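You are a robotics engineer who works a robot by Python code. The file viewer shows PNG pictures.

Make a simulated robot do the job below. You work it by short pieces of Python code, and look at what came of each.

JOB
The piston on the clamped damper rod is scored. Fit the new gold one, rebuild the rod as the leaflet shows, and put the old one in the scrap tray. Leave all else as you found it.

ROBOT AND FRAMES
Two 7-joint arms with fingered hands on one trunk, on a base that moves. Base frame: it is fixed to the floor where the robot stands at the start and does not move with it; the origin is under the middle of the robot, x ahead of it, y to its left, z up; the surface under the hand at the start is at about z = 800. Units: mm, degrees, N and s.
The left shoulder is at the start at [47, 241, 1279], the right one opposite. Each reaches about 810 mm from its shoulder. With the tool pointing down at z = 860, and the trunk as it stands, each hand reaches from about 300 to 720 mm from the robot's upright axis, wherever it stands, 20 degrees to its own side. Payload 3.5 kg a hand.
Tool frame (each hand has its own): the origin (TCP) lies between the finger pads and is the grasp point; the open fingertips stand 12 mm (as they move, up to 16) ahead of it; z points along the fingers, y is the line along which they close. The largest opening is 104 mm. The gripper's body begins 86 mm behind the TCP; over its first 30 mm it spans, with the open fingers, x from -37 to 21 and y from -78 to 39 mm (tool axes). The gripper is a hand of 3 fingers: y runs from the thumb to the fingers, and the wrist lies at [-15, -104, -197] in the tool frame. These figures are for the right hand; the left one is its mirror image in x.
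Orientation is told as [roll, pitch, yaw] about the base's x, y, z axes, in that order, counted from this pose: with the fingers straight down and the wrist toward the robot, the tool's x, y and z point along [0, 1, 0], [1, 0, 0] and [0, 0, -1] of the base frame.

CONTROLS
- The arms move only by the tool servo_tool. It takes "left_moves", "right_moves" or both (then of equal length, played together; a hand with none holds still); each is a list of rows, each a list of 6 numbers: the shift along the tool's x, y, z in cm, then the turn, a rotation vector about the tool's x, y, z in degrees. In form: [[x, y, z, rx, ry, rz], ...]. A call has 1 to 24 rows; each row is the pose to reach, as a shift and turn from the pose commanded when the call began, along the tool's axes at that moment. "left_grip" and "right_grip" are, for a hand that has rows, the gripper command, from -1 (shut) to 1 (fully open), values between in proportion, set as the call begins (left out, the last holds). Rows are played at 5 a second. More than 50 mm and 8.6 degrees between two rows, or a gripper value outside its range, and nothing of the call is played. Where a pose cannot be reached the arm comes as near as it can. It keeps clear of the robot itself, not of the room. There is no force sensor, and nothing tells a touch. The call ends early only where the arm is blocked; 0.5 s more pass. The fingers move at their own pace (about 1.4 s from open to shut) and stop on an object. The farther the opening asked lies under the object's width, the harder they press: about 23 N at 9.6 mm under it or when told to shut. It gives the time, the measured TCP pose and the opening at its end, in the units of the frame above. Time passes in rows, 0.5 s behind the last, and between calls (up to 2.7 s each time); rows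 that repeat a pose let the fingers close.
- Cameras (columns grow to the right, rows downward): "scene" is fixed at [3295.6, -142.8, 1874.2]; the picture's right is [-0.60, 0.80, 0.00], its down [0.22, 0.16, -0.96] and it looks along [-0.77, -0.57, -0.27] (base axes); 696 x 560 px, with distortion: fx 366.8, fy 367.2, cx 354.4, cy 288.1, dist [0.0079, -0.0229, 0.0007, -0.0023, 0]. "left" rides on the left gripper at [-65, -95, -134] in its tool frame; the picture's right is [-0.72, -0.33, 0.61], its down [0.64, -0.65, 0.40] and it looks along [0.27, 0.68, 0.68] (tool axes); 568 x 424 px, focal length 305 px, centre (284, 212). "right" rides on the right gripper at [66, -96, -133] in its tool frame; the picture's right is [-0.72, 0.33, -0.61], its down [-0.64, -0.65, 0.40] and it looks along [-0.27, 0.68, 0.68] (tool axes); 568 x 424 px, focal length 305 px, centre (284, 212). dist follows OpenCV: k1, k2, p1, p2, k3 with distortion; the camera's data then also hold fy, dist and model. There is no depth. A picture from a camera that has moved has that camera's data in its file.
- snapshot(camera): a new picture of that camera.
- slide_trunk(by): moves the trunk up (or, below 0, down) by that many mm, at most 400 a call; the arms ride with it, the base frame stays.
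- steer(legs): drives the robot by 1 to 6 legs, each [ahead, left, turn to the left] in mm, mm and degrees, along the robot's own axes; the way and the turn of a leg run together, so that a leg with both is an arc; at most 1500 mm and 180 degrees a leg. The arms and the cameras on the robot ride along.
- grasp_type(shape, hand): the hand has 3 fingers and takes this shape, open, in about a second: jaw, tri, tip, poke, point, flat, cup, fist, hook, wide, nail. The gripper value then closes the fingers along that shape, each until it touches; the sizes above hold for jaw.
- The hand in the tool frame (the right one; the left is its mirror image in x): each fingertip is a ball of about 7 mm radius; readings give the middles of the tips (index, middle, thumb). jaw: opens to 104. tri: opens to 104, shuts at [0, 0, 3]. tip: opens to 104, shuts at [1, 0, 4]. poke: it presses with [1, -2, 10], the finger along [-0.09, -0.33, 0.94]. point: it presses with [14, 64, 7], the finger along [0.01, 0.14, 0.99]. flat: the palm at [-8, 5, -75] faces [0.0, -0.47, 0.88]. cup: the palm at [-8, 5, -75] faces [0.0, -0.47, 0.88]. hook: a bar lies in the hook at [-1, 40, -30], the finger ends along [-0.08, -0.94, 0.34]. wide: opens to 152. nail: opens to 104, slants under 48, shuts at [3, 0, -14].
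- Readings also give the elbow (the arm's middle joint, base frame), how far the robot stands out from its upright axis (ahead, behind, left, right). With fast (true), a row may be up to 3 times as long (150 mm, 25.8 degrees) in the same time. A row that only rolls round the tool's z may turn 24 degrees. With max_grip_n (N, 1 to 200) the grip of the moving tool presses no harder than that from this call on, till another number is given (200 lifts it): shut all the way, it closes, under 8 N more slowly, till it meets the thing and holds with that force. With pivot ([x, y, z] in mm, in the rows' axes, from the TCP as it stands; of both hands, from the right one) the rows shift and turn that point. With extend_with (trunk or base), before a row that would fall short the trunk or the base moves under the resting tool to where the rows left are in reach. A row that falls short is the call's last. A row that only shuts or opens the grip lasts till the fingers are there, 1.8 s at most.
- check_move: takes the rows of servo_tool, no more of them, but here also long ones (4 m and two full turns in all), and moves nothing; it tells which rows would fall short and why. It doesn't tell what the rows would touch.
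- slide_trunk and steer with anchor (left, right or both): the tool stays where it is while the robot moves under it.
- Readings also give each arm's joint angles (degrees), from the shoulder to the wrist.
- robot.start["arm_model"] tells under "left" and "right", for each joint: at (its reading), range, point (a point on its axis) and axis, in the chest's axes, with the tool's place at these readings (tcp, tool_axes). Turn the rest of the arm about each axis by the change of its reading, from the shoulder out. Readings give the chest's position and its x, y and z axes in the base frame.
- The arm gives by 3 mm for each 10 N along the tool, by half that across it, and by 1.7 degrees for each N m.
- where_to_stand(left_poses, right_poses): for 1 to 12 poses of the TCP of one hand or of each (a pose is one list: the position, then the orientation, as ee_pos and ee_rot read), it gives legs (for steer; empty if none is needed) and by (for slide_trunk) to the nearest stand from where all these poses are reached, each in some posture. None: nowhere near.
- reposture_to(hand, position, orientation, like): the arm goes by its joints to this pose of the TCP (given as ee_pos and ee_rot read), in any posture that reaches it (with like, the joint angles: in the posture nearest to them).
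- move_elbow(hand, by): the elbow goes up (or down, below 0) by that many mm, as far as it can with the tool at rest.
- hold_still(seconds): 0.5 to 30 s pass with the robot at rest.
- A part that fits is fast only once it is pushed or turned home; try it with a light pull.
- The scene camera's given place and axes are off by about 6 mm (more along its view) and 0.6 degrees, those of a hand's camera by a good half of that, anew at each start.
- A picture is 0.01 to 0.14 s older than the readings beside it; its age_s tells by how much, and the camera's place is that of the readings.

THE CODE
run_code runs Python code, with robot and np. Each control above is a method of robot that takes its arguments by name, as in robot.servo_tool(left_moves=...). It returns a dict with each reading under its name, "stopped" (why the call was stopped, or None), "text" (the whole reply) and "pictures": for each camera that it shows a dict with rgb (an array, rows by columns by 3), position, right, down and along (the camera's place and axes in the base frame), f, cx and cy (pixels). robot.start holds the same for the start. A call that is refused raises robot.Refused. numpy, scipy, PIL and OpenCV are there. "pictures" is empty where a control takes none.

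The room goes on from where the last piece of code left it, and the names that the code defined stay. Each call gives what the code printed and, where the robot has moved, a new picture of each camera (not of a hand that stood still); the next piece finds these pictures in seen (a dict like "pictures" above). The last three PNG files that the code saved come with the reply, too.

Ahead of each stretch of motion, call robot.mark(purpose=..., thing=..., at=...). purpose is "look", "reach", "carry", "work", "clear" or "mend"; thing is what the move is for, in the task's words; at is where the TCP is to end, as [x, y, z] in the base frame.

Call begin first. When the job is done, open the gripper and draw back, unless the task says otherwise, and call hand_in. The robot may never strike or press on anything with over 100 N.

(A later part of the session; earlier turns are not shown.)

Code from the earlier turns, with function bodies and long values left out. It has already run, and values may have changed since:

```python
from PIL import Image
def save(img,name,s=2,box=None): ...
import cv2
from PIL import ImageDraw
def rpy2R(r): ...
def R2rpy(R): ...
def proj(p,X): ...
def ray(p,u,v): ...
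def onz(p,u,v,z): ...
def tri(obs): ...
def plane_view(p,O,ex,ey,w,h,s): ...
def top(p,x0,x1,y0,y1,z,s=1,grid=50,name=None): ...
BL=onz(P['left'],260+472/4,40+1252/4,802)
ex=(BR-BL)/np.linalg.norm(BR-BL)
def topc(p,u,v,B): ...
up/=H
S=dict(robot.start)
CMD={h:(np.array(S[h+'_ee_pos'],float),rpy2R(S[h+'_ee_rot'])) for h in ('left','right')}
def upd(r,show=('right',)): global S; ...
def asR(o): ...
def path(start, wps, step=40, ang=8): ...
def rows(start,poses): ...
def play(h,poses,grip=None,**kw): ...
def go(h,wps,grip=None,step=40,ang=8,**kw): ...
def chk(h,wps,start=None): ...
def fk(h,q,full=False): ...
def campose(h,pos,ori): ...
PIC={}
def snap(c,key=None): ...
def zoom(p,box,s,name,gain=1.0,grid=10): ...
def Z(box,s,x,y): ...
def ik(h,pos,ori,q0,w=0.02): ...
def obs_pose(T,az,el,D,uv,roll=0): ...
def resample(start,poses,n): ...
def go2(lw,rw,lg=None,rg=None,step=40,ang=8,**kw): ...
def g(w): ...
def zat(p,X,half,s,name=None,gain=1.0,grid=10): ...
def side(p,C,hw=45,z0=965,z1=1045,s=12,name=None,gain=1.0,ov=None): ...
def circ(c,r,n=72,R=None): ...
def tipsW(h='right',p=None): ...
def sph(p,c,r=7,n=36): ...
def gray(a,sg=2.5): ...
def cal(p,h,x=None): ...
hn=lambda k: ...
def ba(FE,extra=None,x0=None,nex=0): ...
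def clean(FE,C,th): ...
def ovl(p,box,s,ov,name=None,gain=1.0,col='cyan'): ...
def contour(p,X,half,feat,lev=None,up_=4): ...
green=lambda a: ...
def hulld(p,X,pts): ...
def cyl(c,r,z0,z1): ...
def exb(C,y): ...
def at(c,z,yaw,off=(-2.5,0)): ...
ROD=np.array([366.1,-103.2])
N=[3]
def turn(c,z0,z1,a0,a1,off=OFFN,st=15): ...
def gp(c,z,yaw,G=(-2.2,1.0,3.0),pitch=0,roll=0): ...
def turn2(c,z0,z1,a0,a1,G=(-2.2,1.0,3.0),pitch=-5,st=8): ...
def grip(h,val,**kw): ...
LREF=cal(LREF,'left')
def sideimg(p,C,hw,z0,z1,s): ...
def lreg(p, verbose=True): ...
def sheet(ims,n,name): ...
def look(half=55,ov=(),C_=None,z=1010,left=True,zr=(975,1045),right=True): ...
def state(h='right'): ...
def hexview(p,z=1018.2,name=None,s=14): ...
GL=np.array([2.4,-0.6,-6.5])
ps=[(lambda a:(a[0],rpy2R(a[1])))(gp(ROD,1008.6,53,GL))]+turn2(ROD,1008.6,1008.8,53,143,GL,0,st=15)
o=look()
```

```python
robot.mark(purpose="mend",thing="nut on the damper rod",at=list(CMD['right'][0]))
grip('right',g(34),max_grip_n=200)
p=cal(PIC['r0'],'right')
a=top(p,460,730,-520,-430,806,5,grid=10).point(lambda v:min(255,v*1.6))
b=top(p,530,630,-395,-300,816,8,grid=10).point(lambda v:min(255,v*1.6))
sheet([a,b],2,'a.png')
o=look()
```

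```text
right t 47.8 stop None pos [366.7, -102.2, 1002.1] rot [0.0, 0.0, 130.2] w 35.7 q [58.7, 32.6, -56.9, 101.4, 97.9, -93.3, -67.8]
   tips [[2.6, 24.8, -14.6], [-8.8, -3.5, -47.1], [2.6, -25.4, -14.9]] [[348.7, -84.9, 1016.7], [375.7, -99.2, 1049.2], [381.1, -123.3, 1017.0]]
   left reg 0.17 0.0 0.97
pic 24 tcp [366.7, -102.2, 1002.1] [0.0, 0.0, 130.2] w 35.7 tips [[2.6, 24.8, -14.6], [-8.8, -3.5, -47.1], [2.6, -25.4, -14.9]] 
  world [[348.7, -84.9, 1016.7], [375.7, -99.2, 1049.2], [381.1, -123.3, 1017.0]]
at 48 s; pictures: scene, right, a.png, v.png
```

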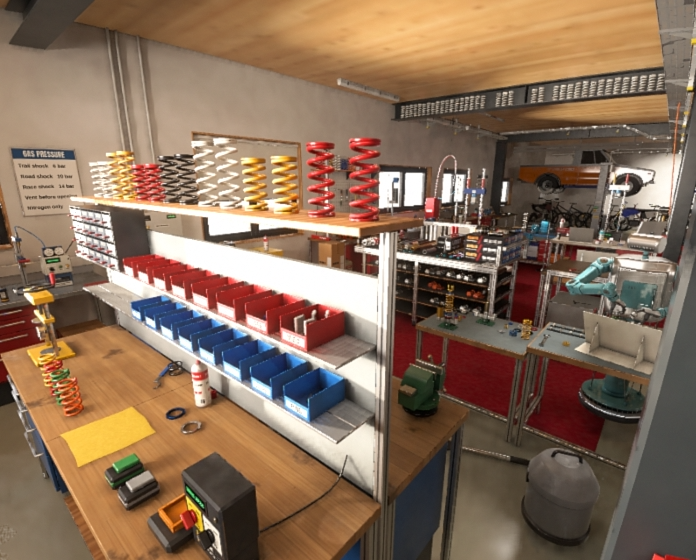

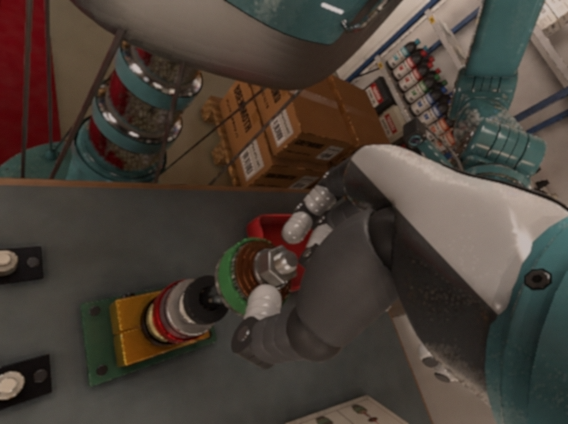

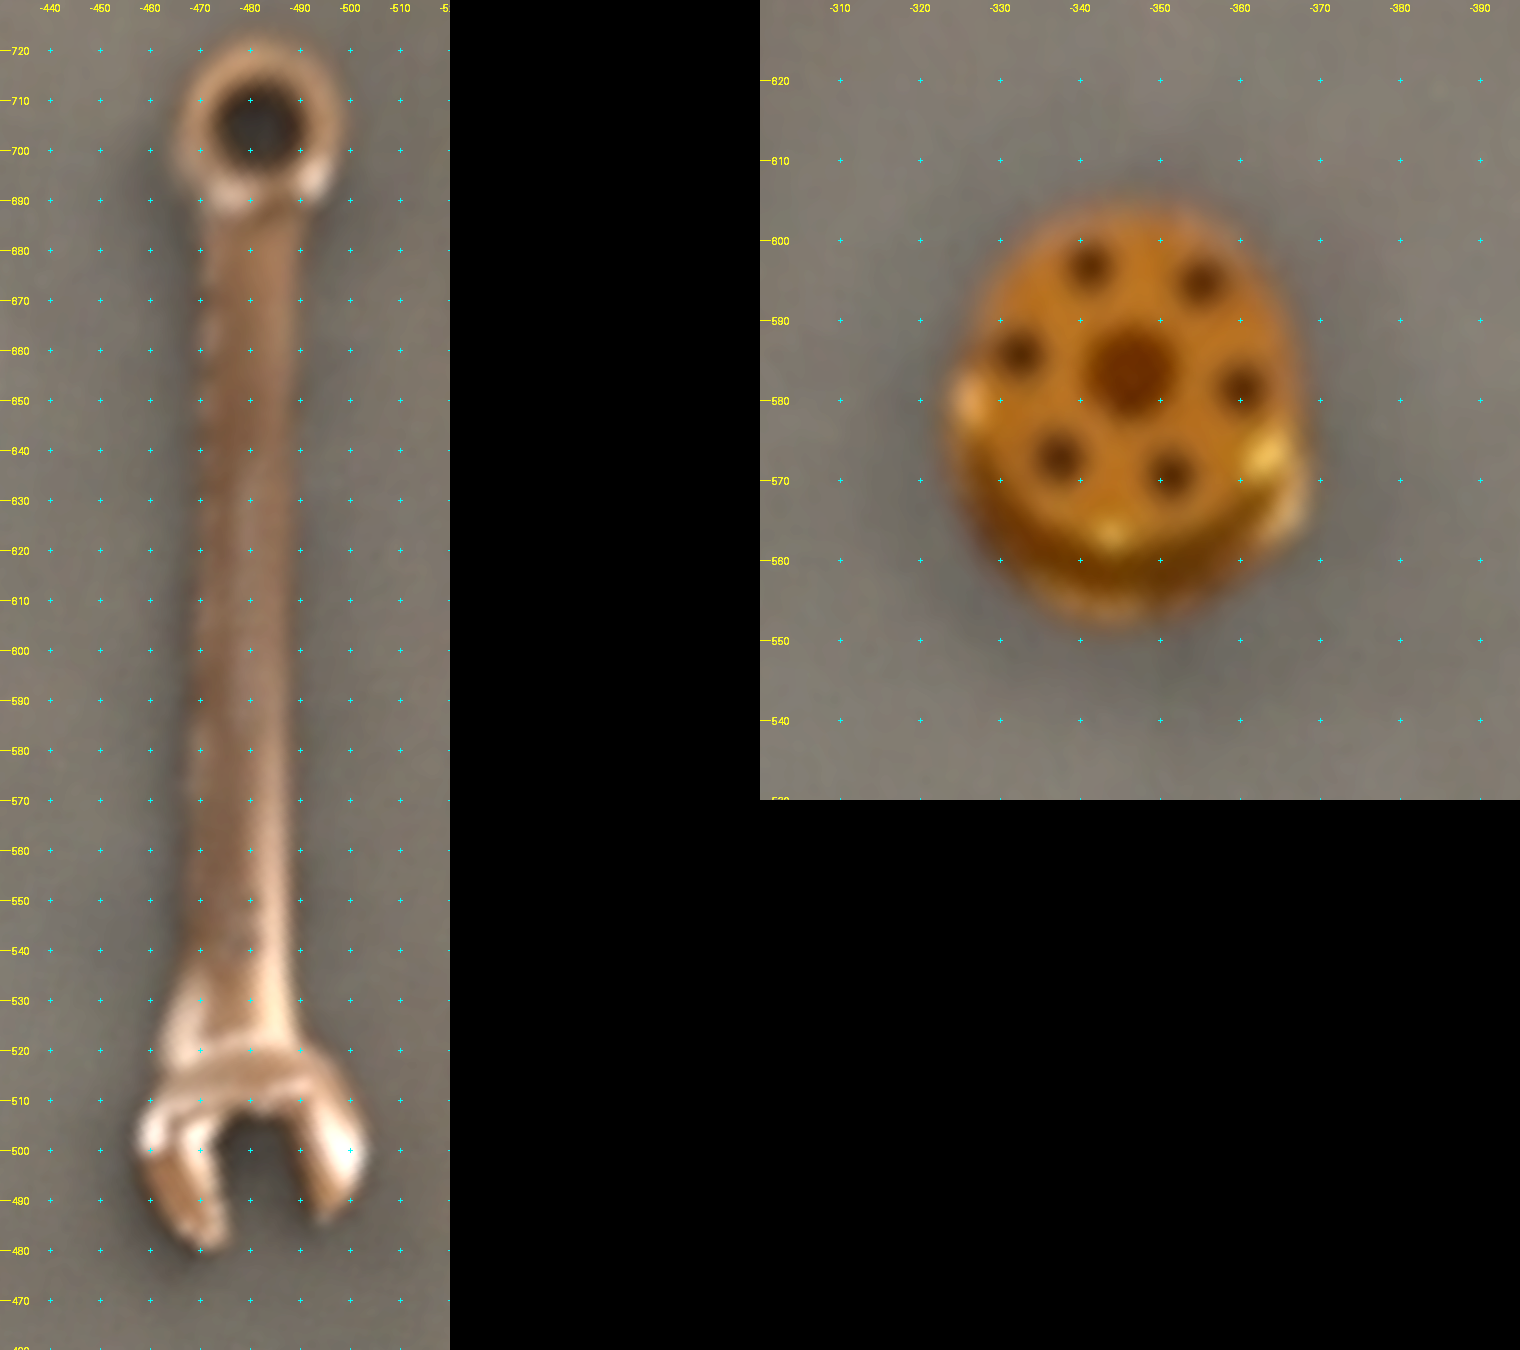

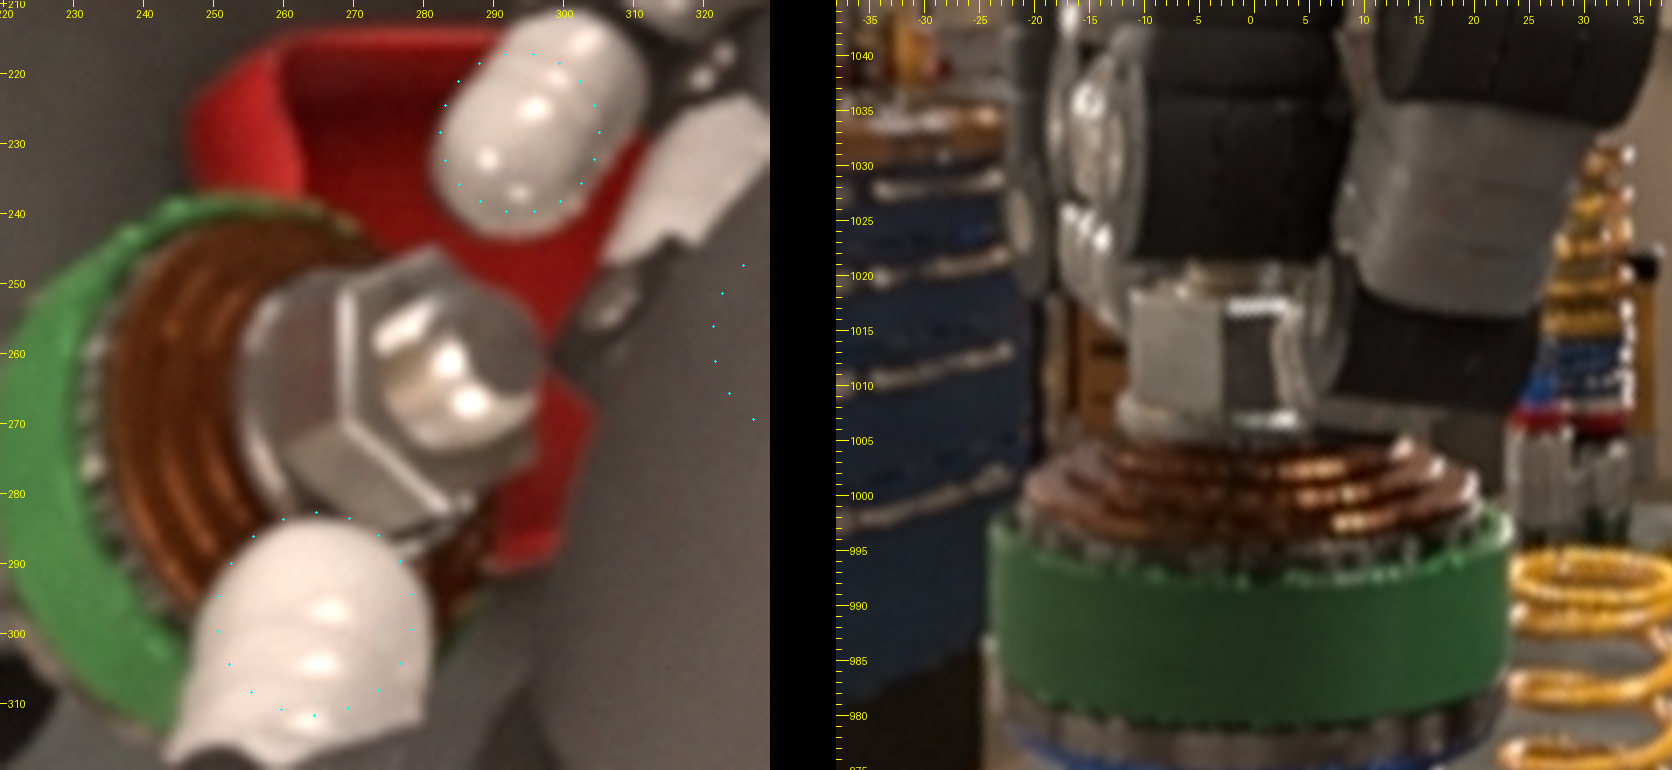

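```python
GN=(-2.2,0.8,3.0)
robot.mark(purpose="reach",thing="nut on the damper rod",at=list(gp(ROD,1013,30,GN,-3)[0]))
tgt=gp(ROD,1016,30,GN,-3)
go('right',[(CMD['right'][0]+[0,0,16],[0,0,110]),tgt],ang=8)
r=upd(robot.grasp_type(shape='jaw',hand='right'))
grip('right',g(25))
go('right',[gp(ROD,1012.8,30,GN,-3)])
o=look(); Image.open('v.png').save('v0.png')
robot.mark(purpose="work",thing="nut on the damper rod",at=list(gp(ROD,1012,60,GN,-3)[0]))
grip('right',-1,max_grip_n=200)
o=look()
```

```text
right t 51.1 stop None pos [363.1, -102.0, 1018.8] rot [0.2, -3.0, 29.9] w 35.2 q [41.0, 40.4, -51.1, 141.9, 33.3, -89.8, 43.7]
   err [-1.1 -0.2 -0.2] [ 0.2  0.1 -0.1]
right t 52.0 stop None pos [363.4, -101.8, 1018.8] rot [0.0, -2.9, 30.0] w 95.9 q [41.0, 40.4, -51.2, 141.9, 33.3, -89.8, 43.5]
right t 54.4 stop None pos [363.4, -101.9, 1018.8] rot [0.1, -2.9, 30.0] w 23.3 q [41.0, 40.4, -51.2, 141.9, 33.4, -89.8, 43.5]
   tips [[6.6, 20.3, 4.1], [-11.0, 18.6, 4.1], [-0.7, -21.2, 3.1]] [[377.8, -85.9, 1015.7], [385.2, -102.0, 1015.6], [345.5, -113.0, 1014.6]]
right t 55.0 stop None pos [362.2, -102.8, 1013.8] rot [0.0, -2.9, 30.0] w 25.4 q [40.5, 40.5, -51.5, 141.6, 32.6, -89.1, 43.4]
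   err [-2. -1. -2.] [-0.1  0.1  0. ]
   left reg -0.17 0.0 0.99
pic 25 tcp [362.2, -102.8, 1013.8] [0.0, -2.9, 30.0] w 25.4 tips [[6.6, 20.3, 4.1], [-11.0, 18.6, 4.1], [-0.7, -21.2, 3.1]] 
  world [[376.6, -86.8, 1010.7], [384.0, -102.9, 1010.6], [344.3, -113.9, 1009.6]]
right t 56.1 stop None pos [362.7, -103.6, 1018.6] rot [0.1, -2.9, 30.0] w 14.9 q [40.7, 40.5, -51.4, 141.8, 32.9, -89.4, 43.5]
   tips [[6.1, 18.0, 3.3], [-11.4, 16.9, 3.8], [0.2, -11.8, 2.8]] [[375.4, -89.2, 1016.2], [383.2, -104.9, 1015.6], [352.5, -109.2, 1015.2]]
   left reg -0.5 -0.17 0.98
pic 26 tcp [362.7, -103.6, 1018.6] [0.1, -2.9, 30.0] w 14.9 tips [[6.1, 18.0, 3.3], [-11.4, 16.9, 3.8], [0.2, -11.8, 2.8]] 
  world [[375.4, -89.2, 1016.2], [383.2, -104.9, 1015.6], [352.5, -109.2, 1015.2]]
at 56 s; pictures: scene, right, v0.png, v.png
```

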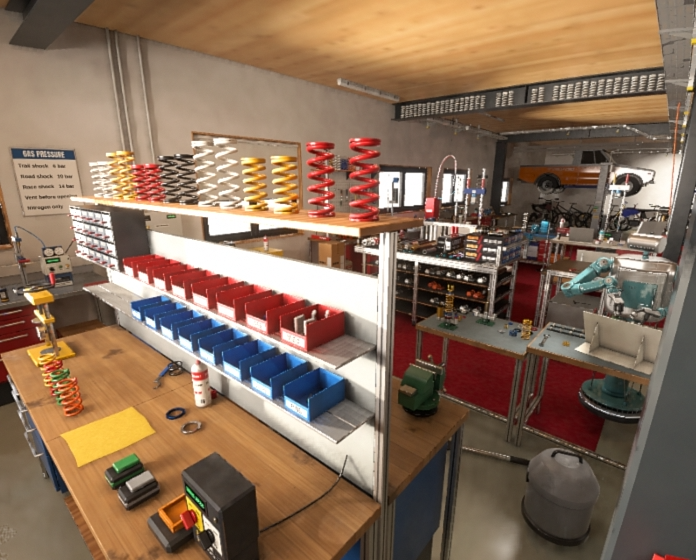

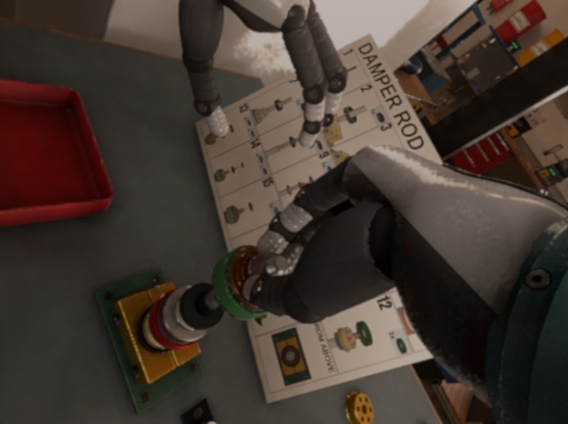

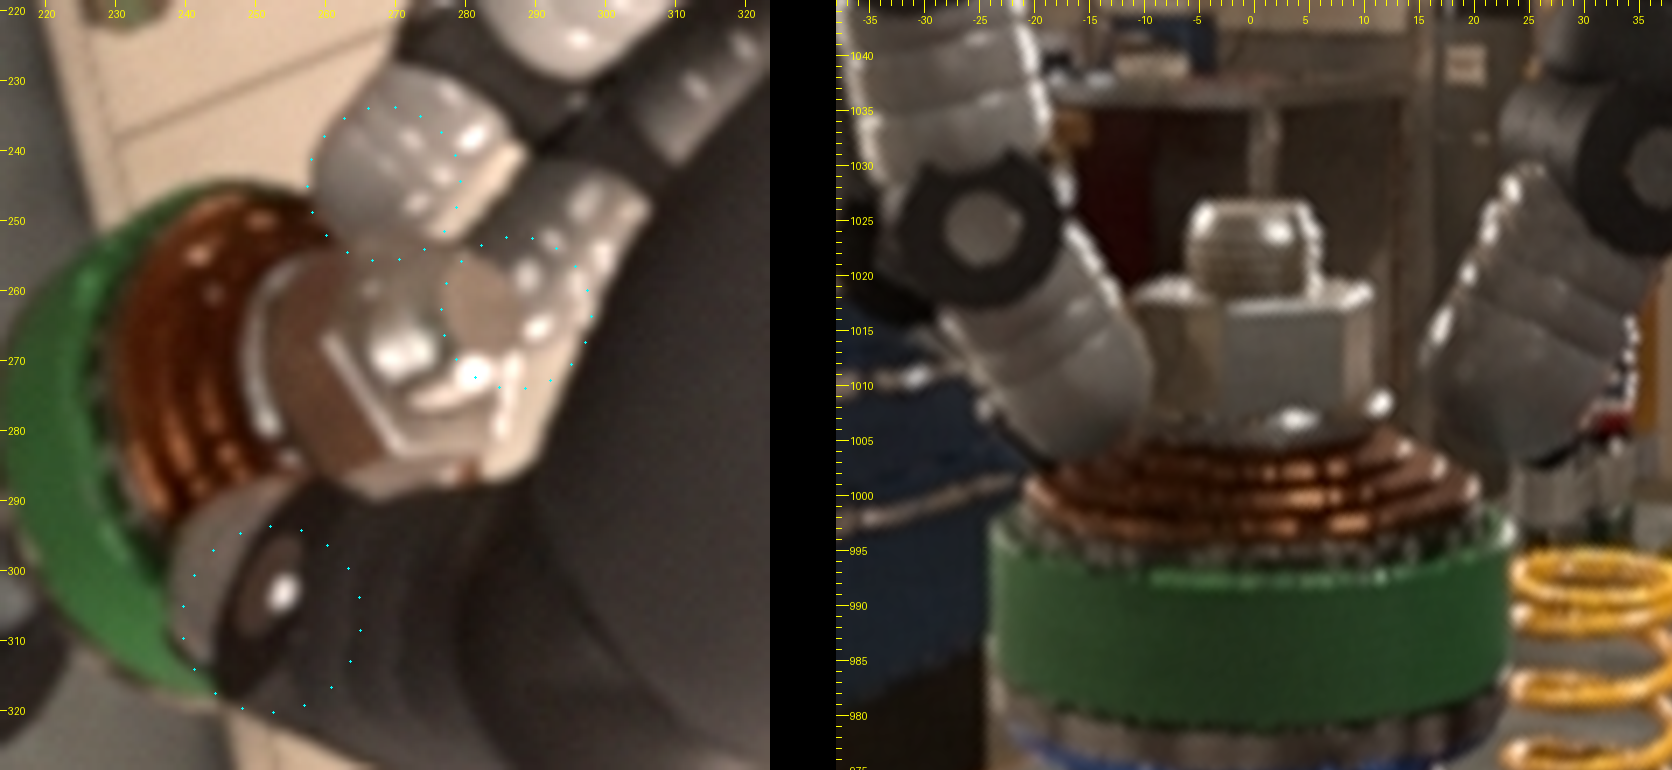

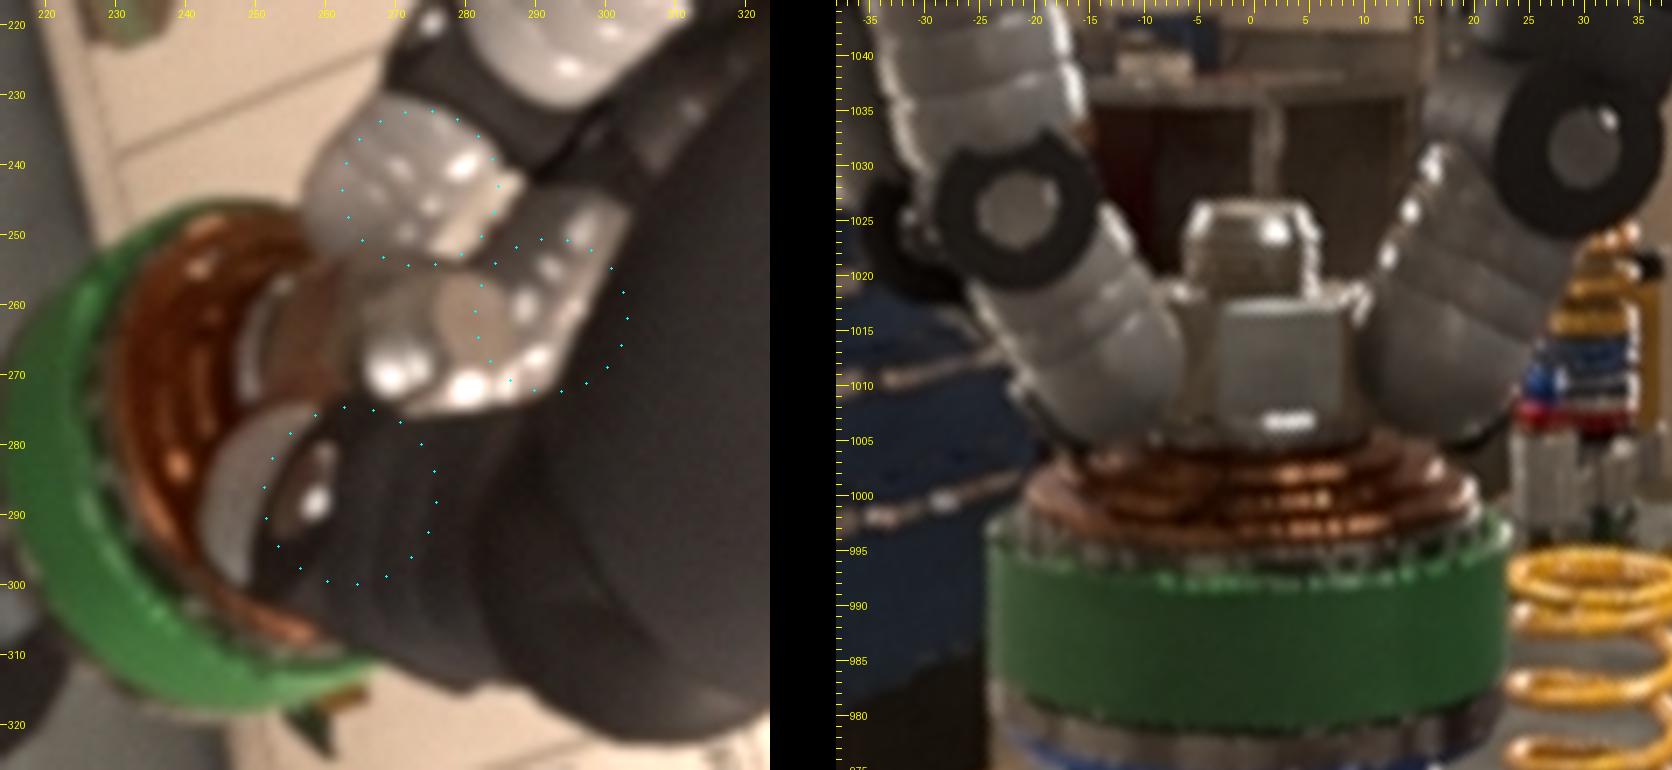

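```python
def lk(hw=26,zr=(995,1035),s=10,txt=''):
    N[0]+=1; pl=lreg(snap('left','l%d'%N[0]),False); im=side(pl,ROD,hw,zr[0],zr[1],s); ImageDraw.Draw(im).text((60,40),txt,fill='white'); return im
ims=[lk(txt='0')]
a=30
for k in range(3):
    play('right',turn2(ROD,1012.8,1012.8,a,a+12,GN,-3,st=6)); a+=12
    print(S['right_fingertips']); ims.append(lk(txt=str(a)))
sheet(ims,2,'a.png')
o=look()
```

```text
right t 57.0 stop None pos [359.8, -100.7, 1021.1] rot [-0.1, -3.0, 42.2] w 9.5 q [42.0, 44.3, -50.0, 140.0, 42.8, -80.7, 31.9]
   err [-4.1  1.5  5.3] [-0.1 -0.1  0.2]
[[7.2, 8.8, 1.6], [-11.1, 15.4, 4.1], [4.8, -2.7, 1.9]]
right t 58.3 stop None pos [364.7, -102.1, 1015.3] rot [-0.4, -3.2, 54.1] w 6.6 q [43.5, 47.0, -49.8, 135.6, 53.2, -72.7, 17.3]
   err [ 0.9  0.6 -0.5] [-0.1 -0.4  0.1]
[[10.7, 16.7, 4.4], [-12.2, 9.2, 0.5], [-0.1, 16.9, -8.3]]
right t 59.1 stop None pos [364.7, -102.8, 1015.0] rot [0.1, -3.3, 65.9] w 4.3 q [45.7, 48.3, -50.0, 131.0, 65.3, -68.7, 1.6]
   err [ 1.   0.4 -0.8] [ 0.3 -0.  -0.1]
[[10.0, 6.6, 2.0], [-12.8, 8.2, 0.7], [-0.6, 20.3, -8.4]]
   left reg 0.5 0.17 0.96
pic 31 tcp [364.7, -102.8, 1015.0] [0.1, -3.3, 65.9] w 4.3 tips [[10.0, 6.6, 2.0], [-12.8, 8.2, 0.7], [-0.6, 20.3, -8.4]] 
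  world [[358.3, -92.6, 1013.4], [379.7, -100.5, 1014.8], [373.3, -85.0, 1024.6]]
at 59 s; pictures: scene, right, a.png, v.png
```

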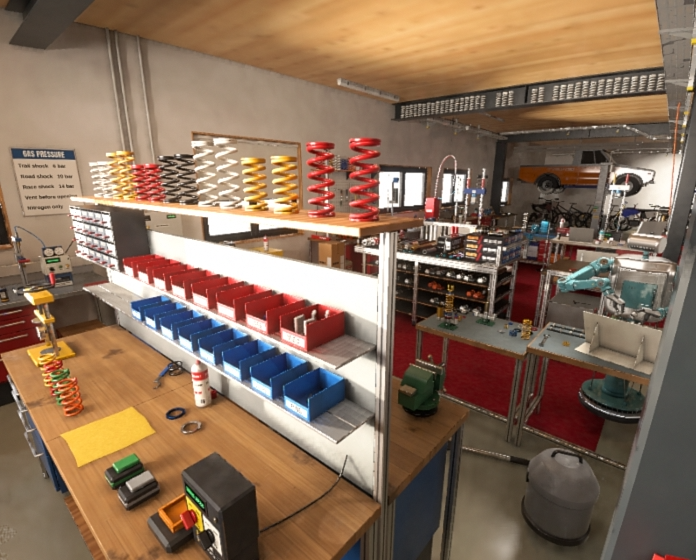

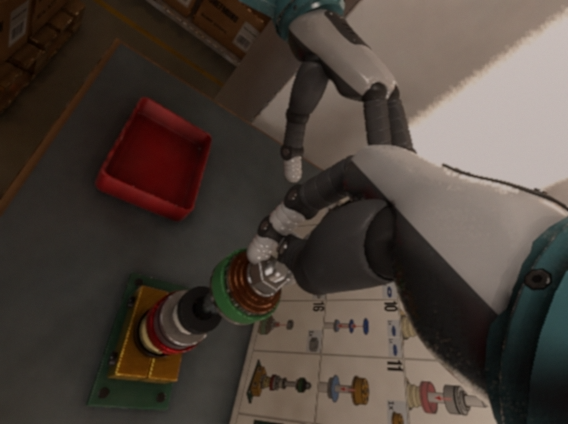

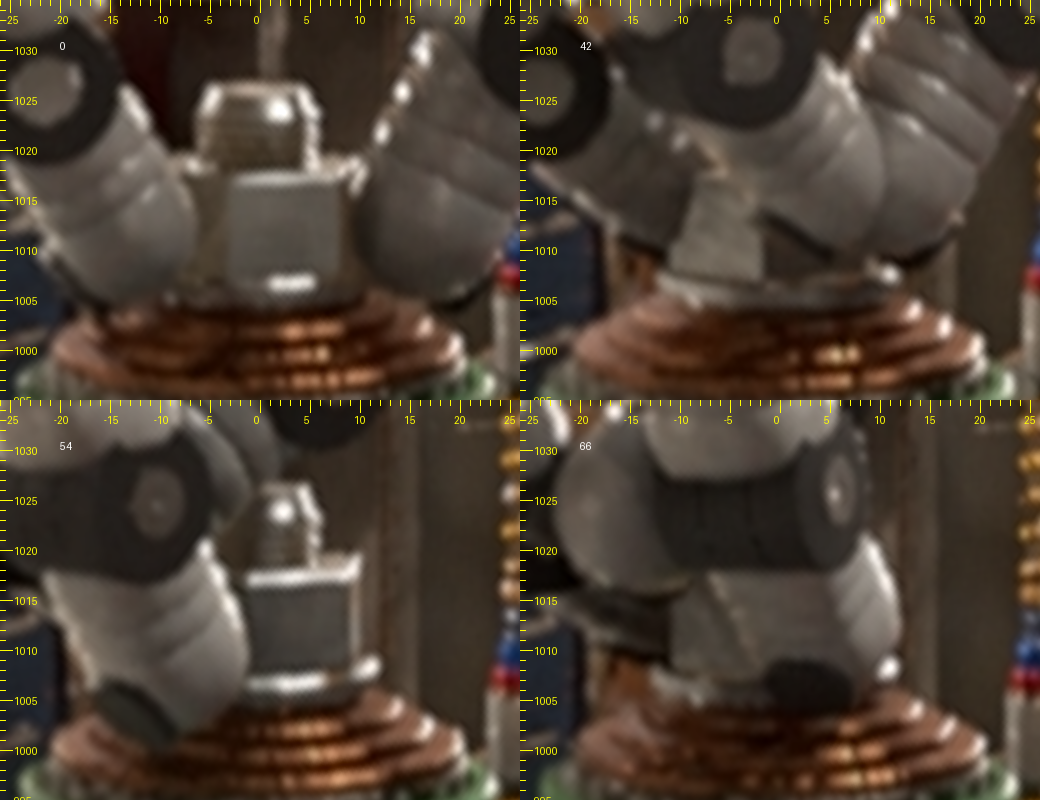

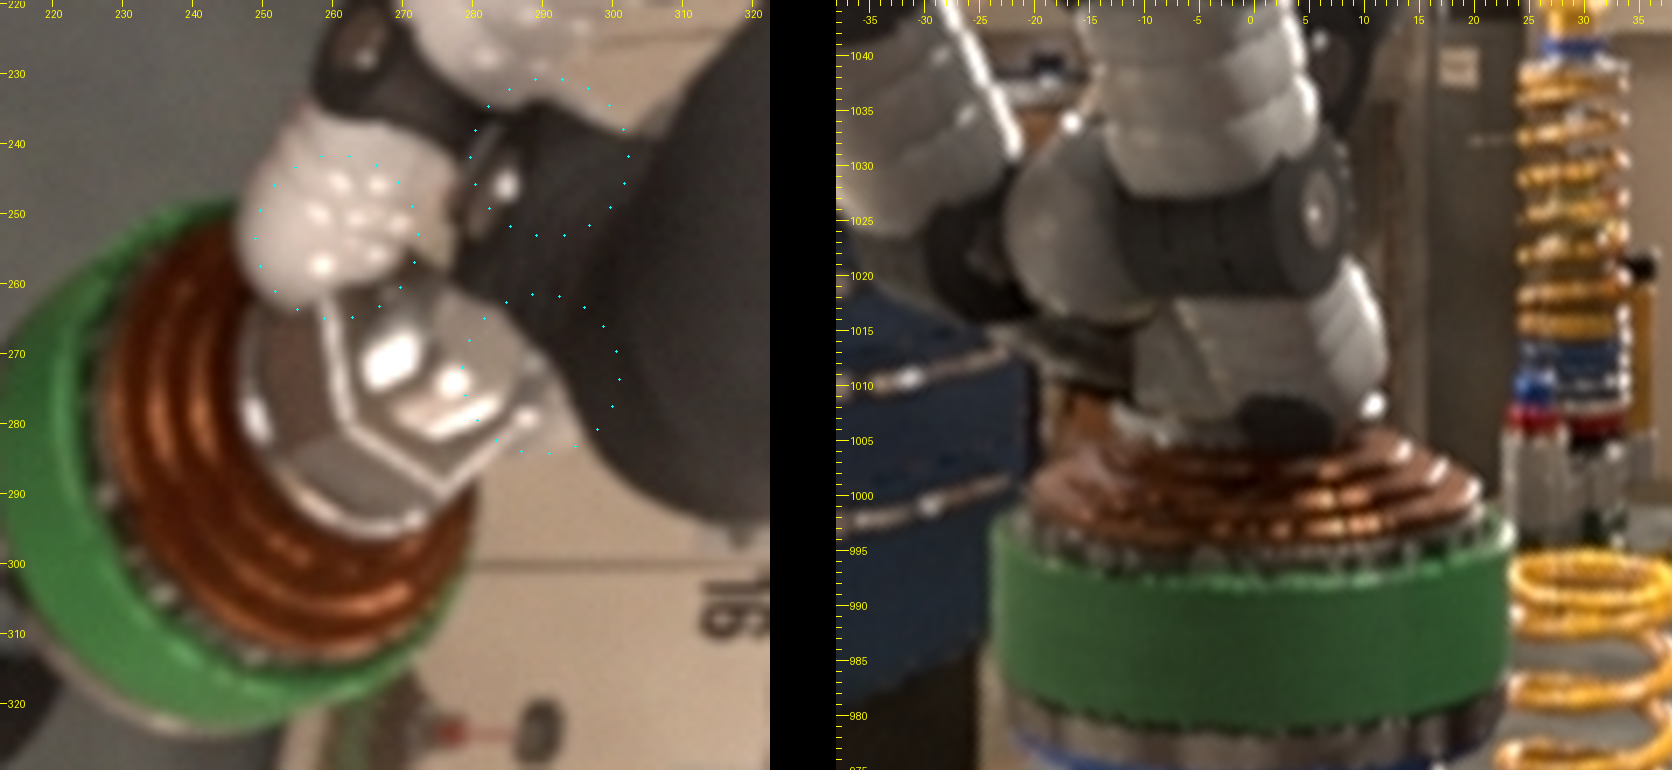

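```python
robot.mark(purpose="mend",thing="nut on the damper rod",at=list(gp(ROD,1036,66,GN,0)[0]))
go('right',[gp(ROD,1024,66,GN,-3),gp(ROD,1036,66,GN,0)],grip=g(34))
robot.hold_still(seconds=0.7)
o=look()
# stack many left pictures for a cleaner leaflet
ks=[k for k in PIC if k[0]=='l' and k not in('l0','l2')]
acc=[]
for k in ks:
    q=dict(LREF); q['rgb']=PIC[k]['rgb']
    acc.append(plane_view(q,BL+up*105+ex*135,ex,-up,290,110,5.5).astype('f4'))
ref=acc[0].mean(2); out=[]
for a in acc:
    (dx,dy),_=cv2.phaseCorrelate(ref[:,400:],a.mean(2)[:,400:]); out.append(cv2.warpAffine(a,np.float32([[1,0,-dx],[0,1,-dy]]),a.shape[1::-1]))
m=np.mean(out,0); m=m+1.5*(m-cv2.GaussianBlur(m,(0,0),5))
Image.fromarray(np.clip(m*1.2,0,255).astype('u1')).save('a.png')
```

```text
right t 59.9 stop None pos [361.9, -104.1, 1040.1] rot [0.2, 0.1, 66.1] w 27.7 q [51.2, 46.3, -49.7, 131.4, 68.8, -75.8, 4.8]
   err [-1.9 -1.1  1.1] [-0.   0.2  0.1]
   left reg 0.0 0.0 0.97
pic 32 tcp [361.9, -104.1, 1040.1] [0.2, 0.1, 66.1] w 27.7 tips [[5.5, 24.5, 4.0], [-10.3, 22.8, 3.8], [0.1, -21.5, 2.7]] 
  world [[366.8, -79.5, 1036.1], [380.5, -87.4, 1036.2], [353.1, -123.7, 1037.4]]
at 61 s; pictures: scene, right, v.png, a.png
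```

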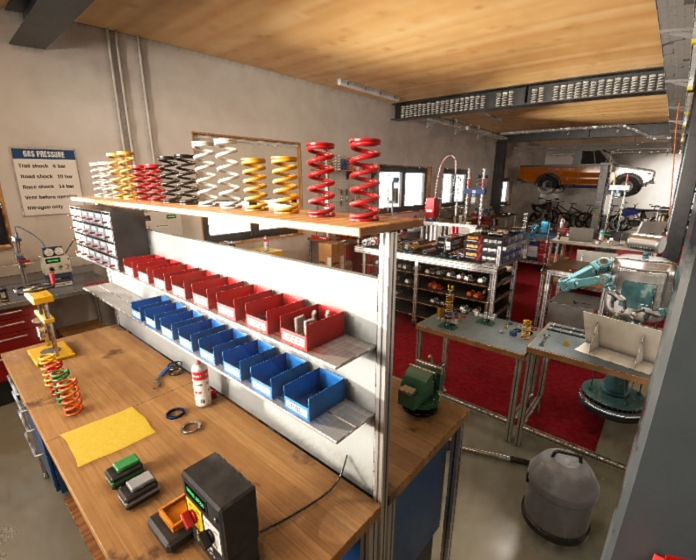

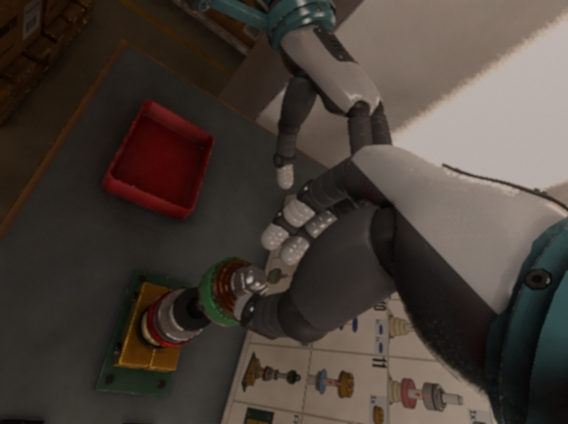

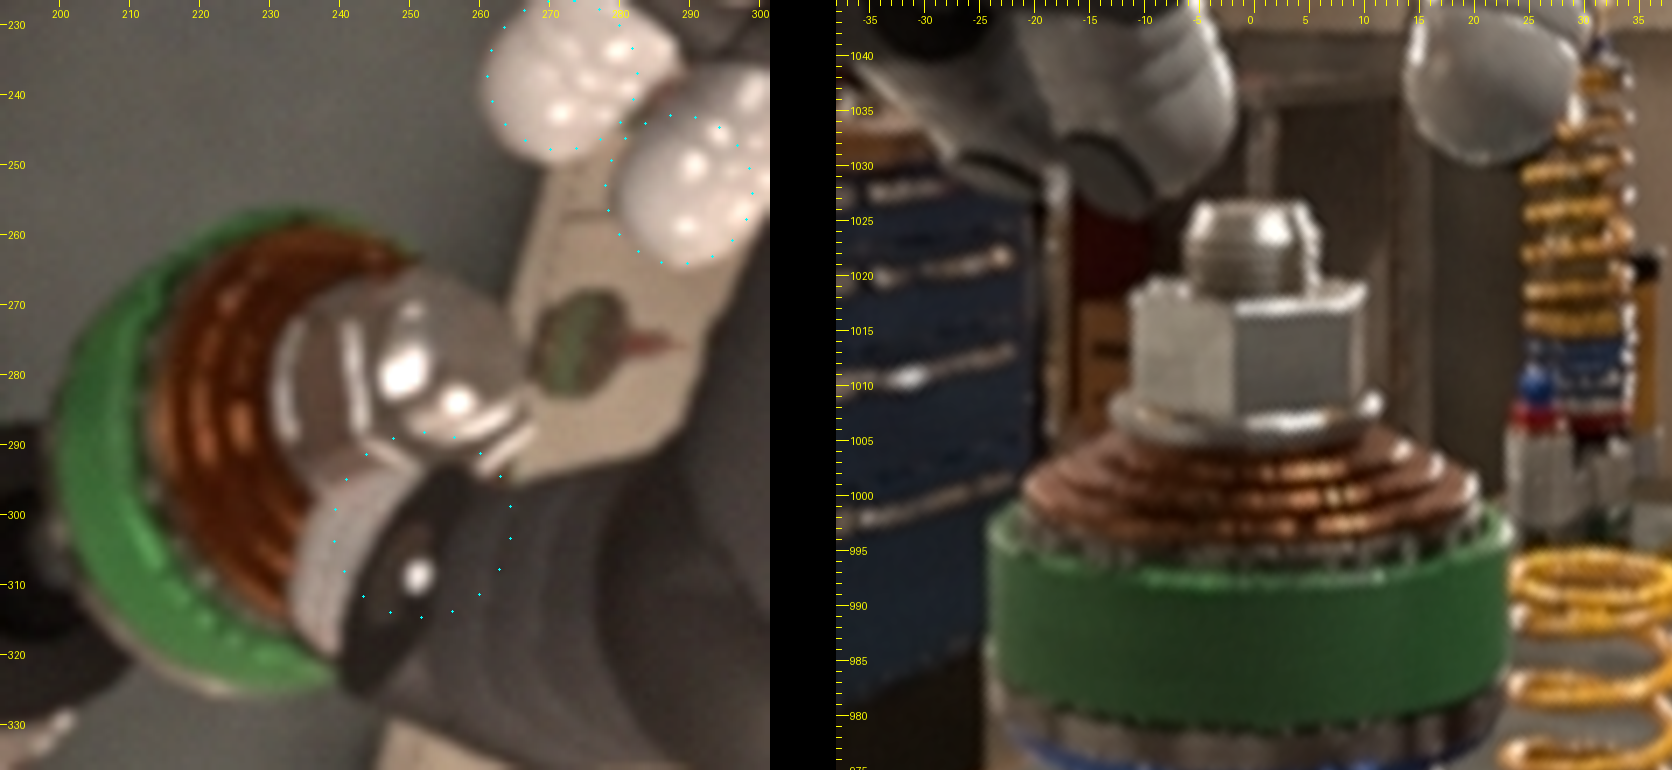

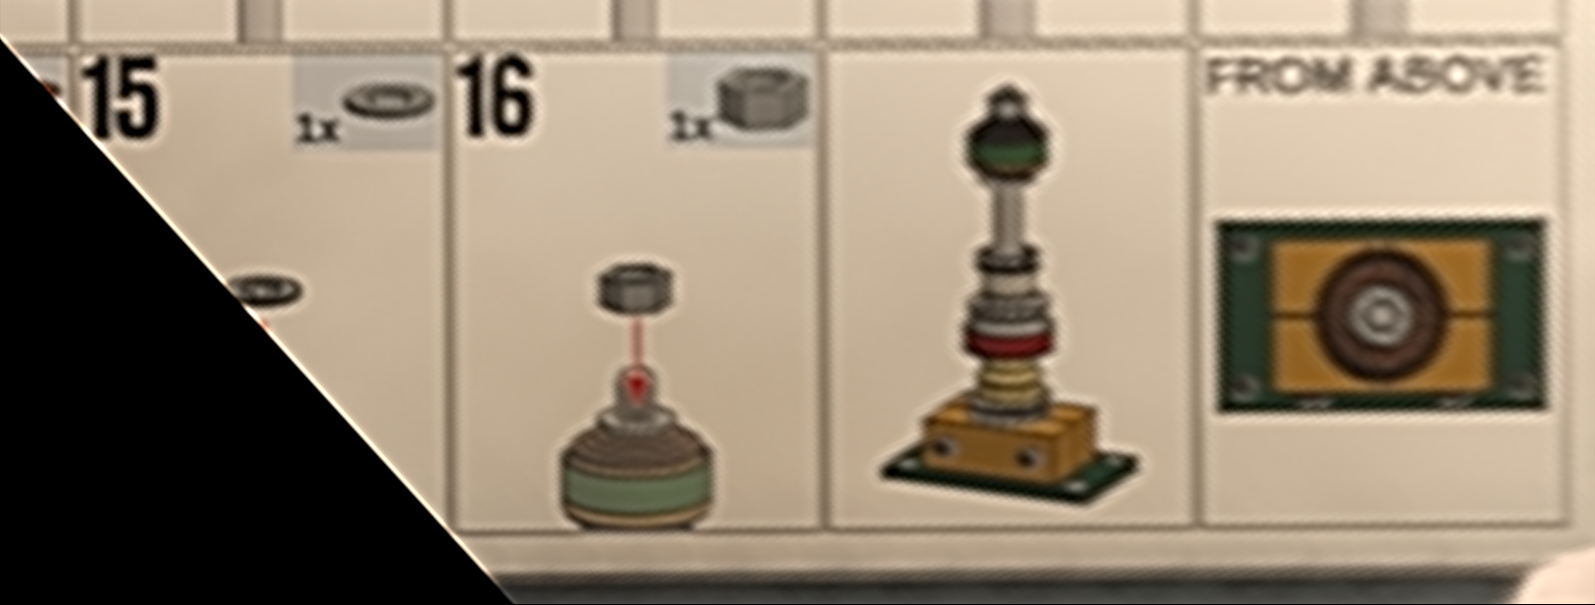

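```python
GP=(-1.8,0.5,3.3)
robot.mark(purpose="reach",thing="old piston",at=list(gp(ROD,982,40,GP)[0]))
go('right',[gp(ROD,1030,55,GP)+(5,4),gp(ROD,1005,42,GP)+(15,),gp(ROD,982,40,GP)+(12,)],grip=g(60))
o=look(zr=(965,1035),z=990); Image.open('v.png').save('v0.png')
robot.mark(purpose="work",thing="old piston",at=list(gp(ROD,986,40,GP)[0]))
grip('right',-1,max_grip_n=15)
go('right',[gp(ROD,986,40,GP)+(2,)])
o=look(zr=(965,1035),z=990)
```

```text
right t 62.3 stop None pos [366.3, -103.9, 984.2] rot [0.0, 0.2, 40.2] w 58.2 q [41.7, 44.2, -55.5, 135.5, 39.0, -78.2, 33.3]
   err [ 1.7 -1.8 -1.1] [-0.1  0.2  0.2]
   left reg 0.0 0.17 0.99
pic 33 tcp [366.3, -103.9, 984.2] [0.0, 0.2, 40.2] w 58.2 tips [[6.0, 36.5, 4.1], [-11.2, 37.3, 3.7], [0.2, -38.9, 3.4]] 
  world [[390.3, -75.8, 980.0], [402.0, -88.4, 980.4], [336.5, -128.9, 980.9]]
right t 63.6 stop None pos [366.4, -103.3, 981.2] rot [0.0, 0.4, 40.1] w 32.3 q [41.7, 44.0, -55.8, 135.3, 39.0, -78.3, 33.2]
   tips [[7.5, 24.2, 4.8], [-12.1, 24.2, 4.9], [1.1, -26.5, 3.7]] [[380.1, -82.0, 976.2], [392.7, -97.0, 976.1], [345.4, -119.5, 977.7]]
right t 64.5 stop None pos [363.8, -104.6, 981.8] rot [0.1, 1.0, 40.0] w 29.5 q [41.6, 44.1, -55.8, 135.4, 39.1, -78.7, 33.4]
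   err [-0.8 -2.5 -7.5] [-0.6  0.8 -0. ]
   left reg 0.83 0.17 0.94
pic 34 tcp [363.8, -104.6, 981.8] [0.1, 1.0, 40.0] w 29.5 tips [[6.9, 27.6, 5.0], [-12.9, 23.3, 6.6], [3.1, -26.2, 3.7]] 
  world [[380.4, -81.6, 976.3], [389.8, -99.6, 974.8], [341.7, -119.1, 978.6]]
at 65 s; pictures: scene, right, v0.png, v.png
```

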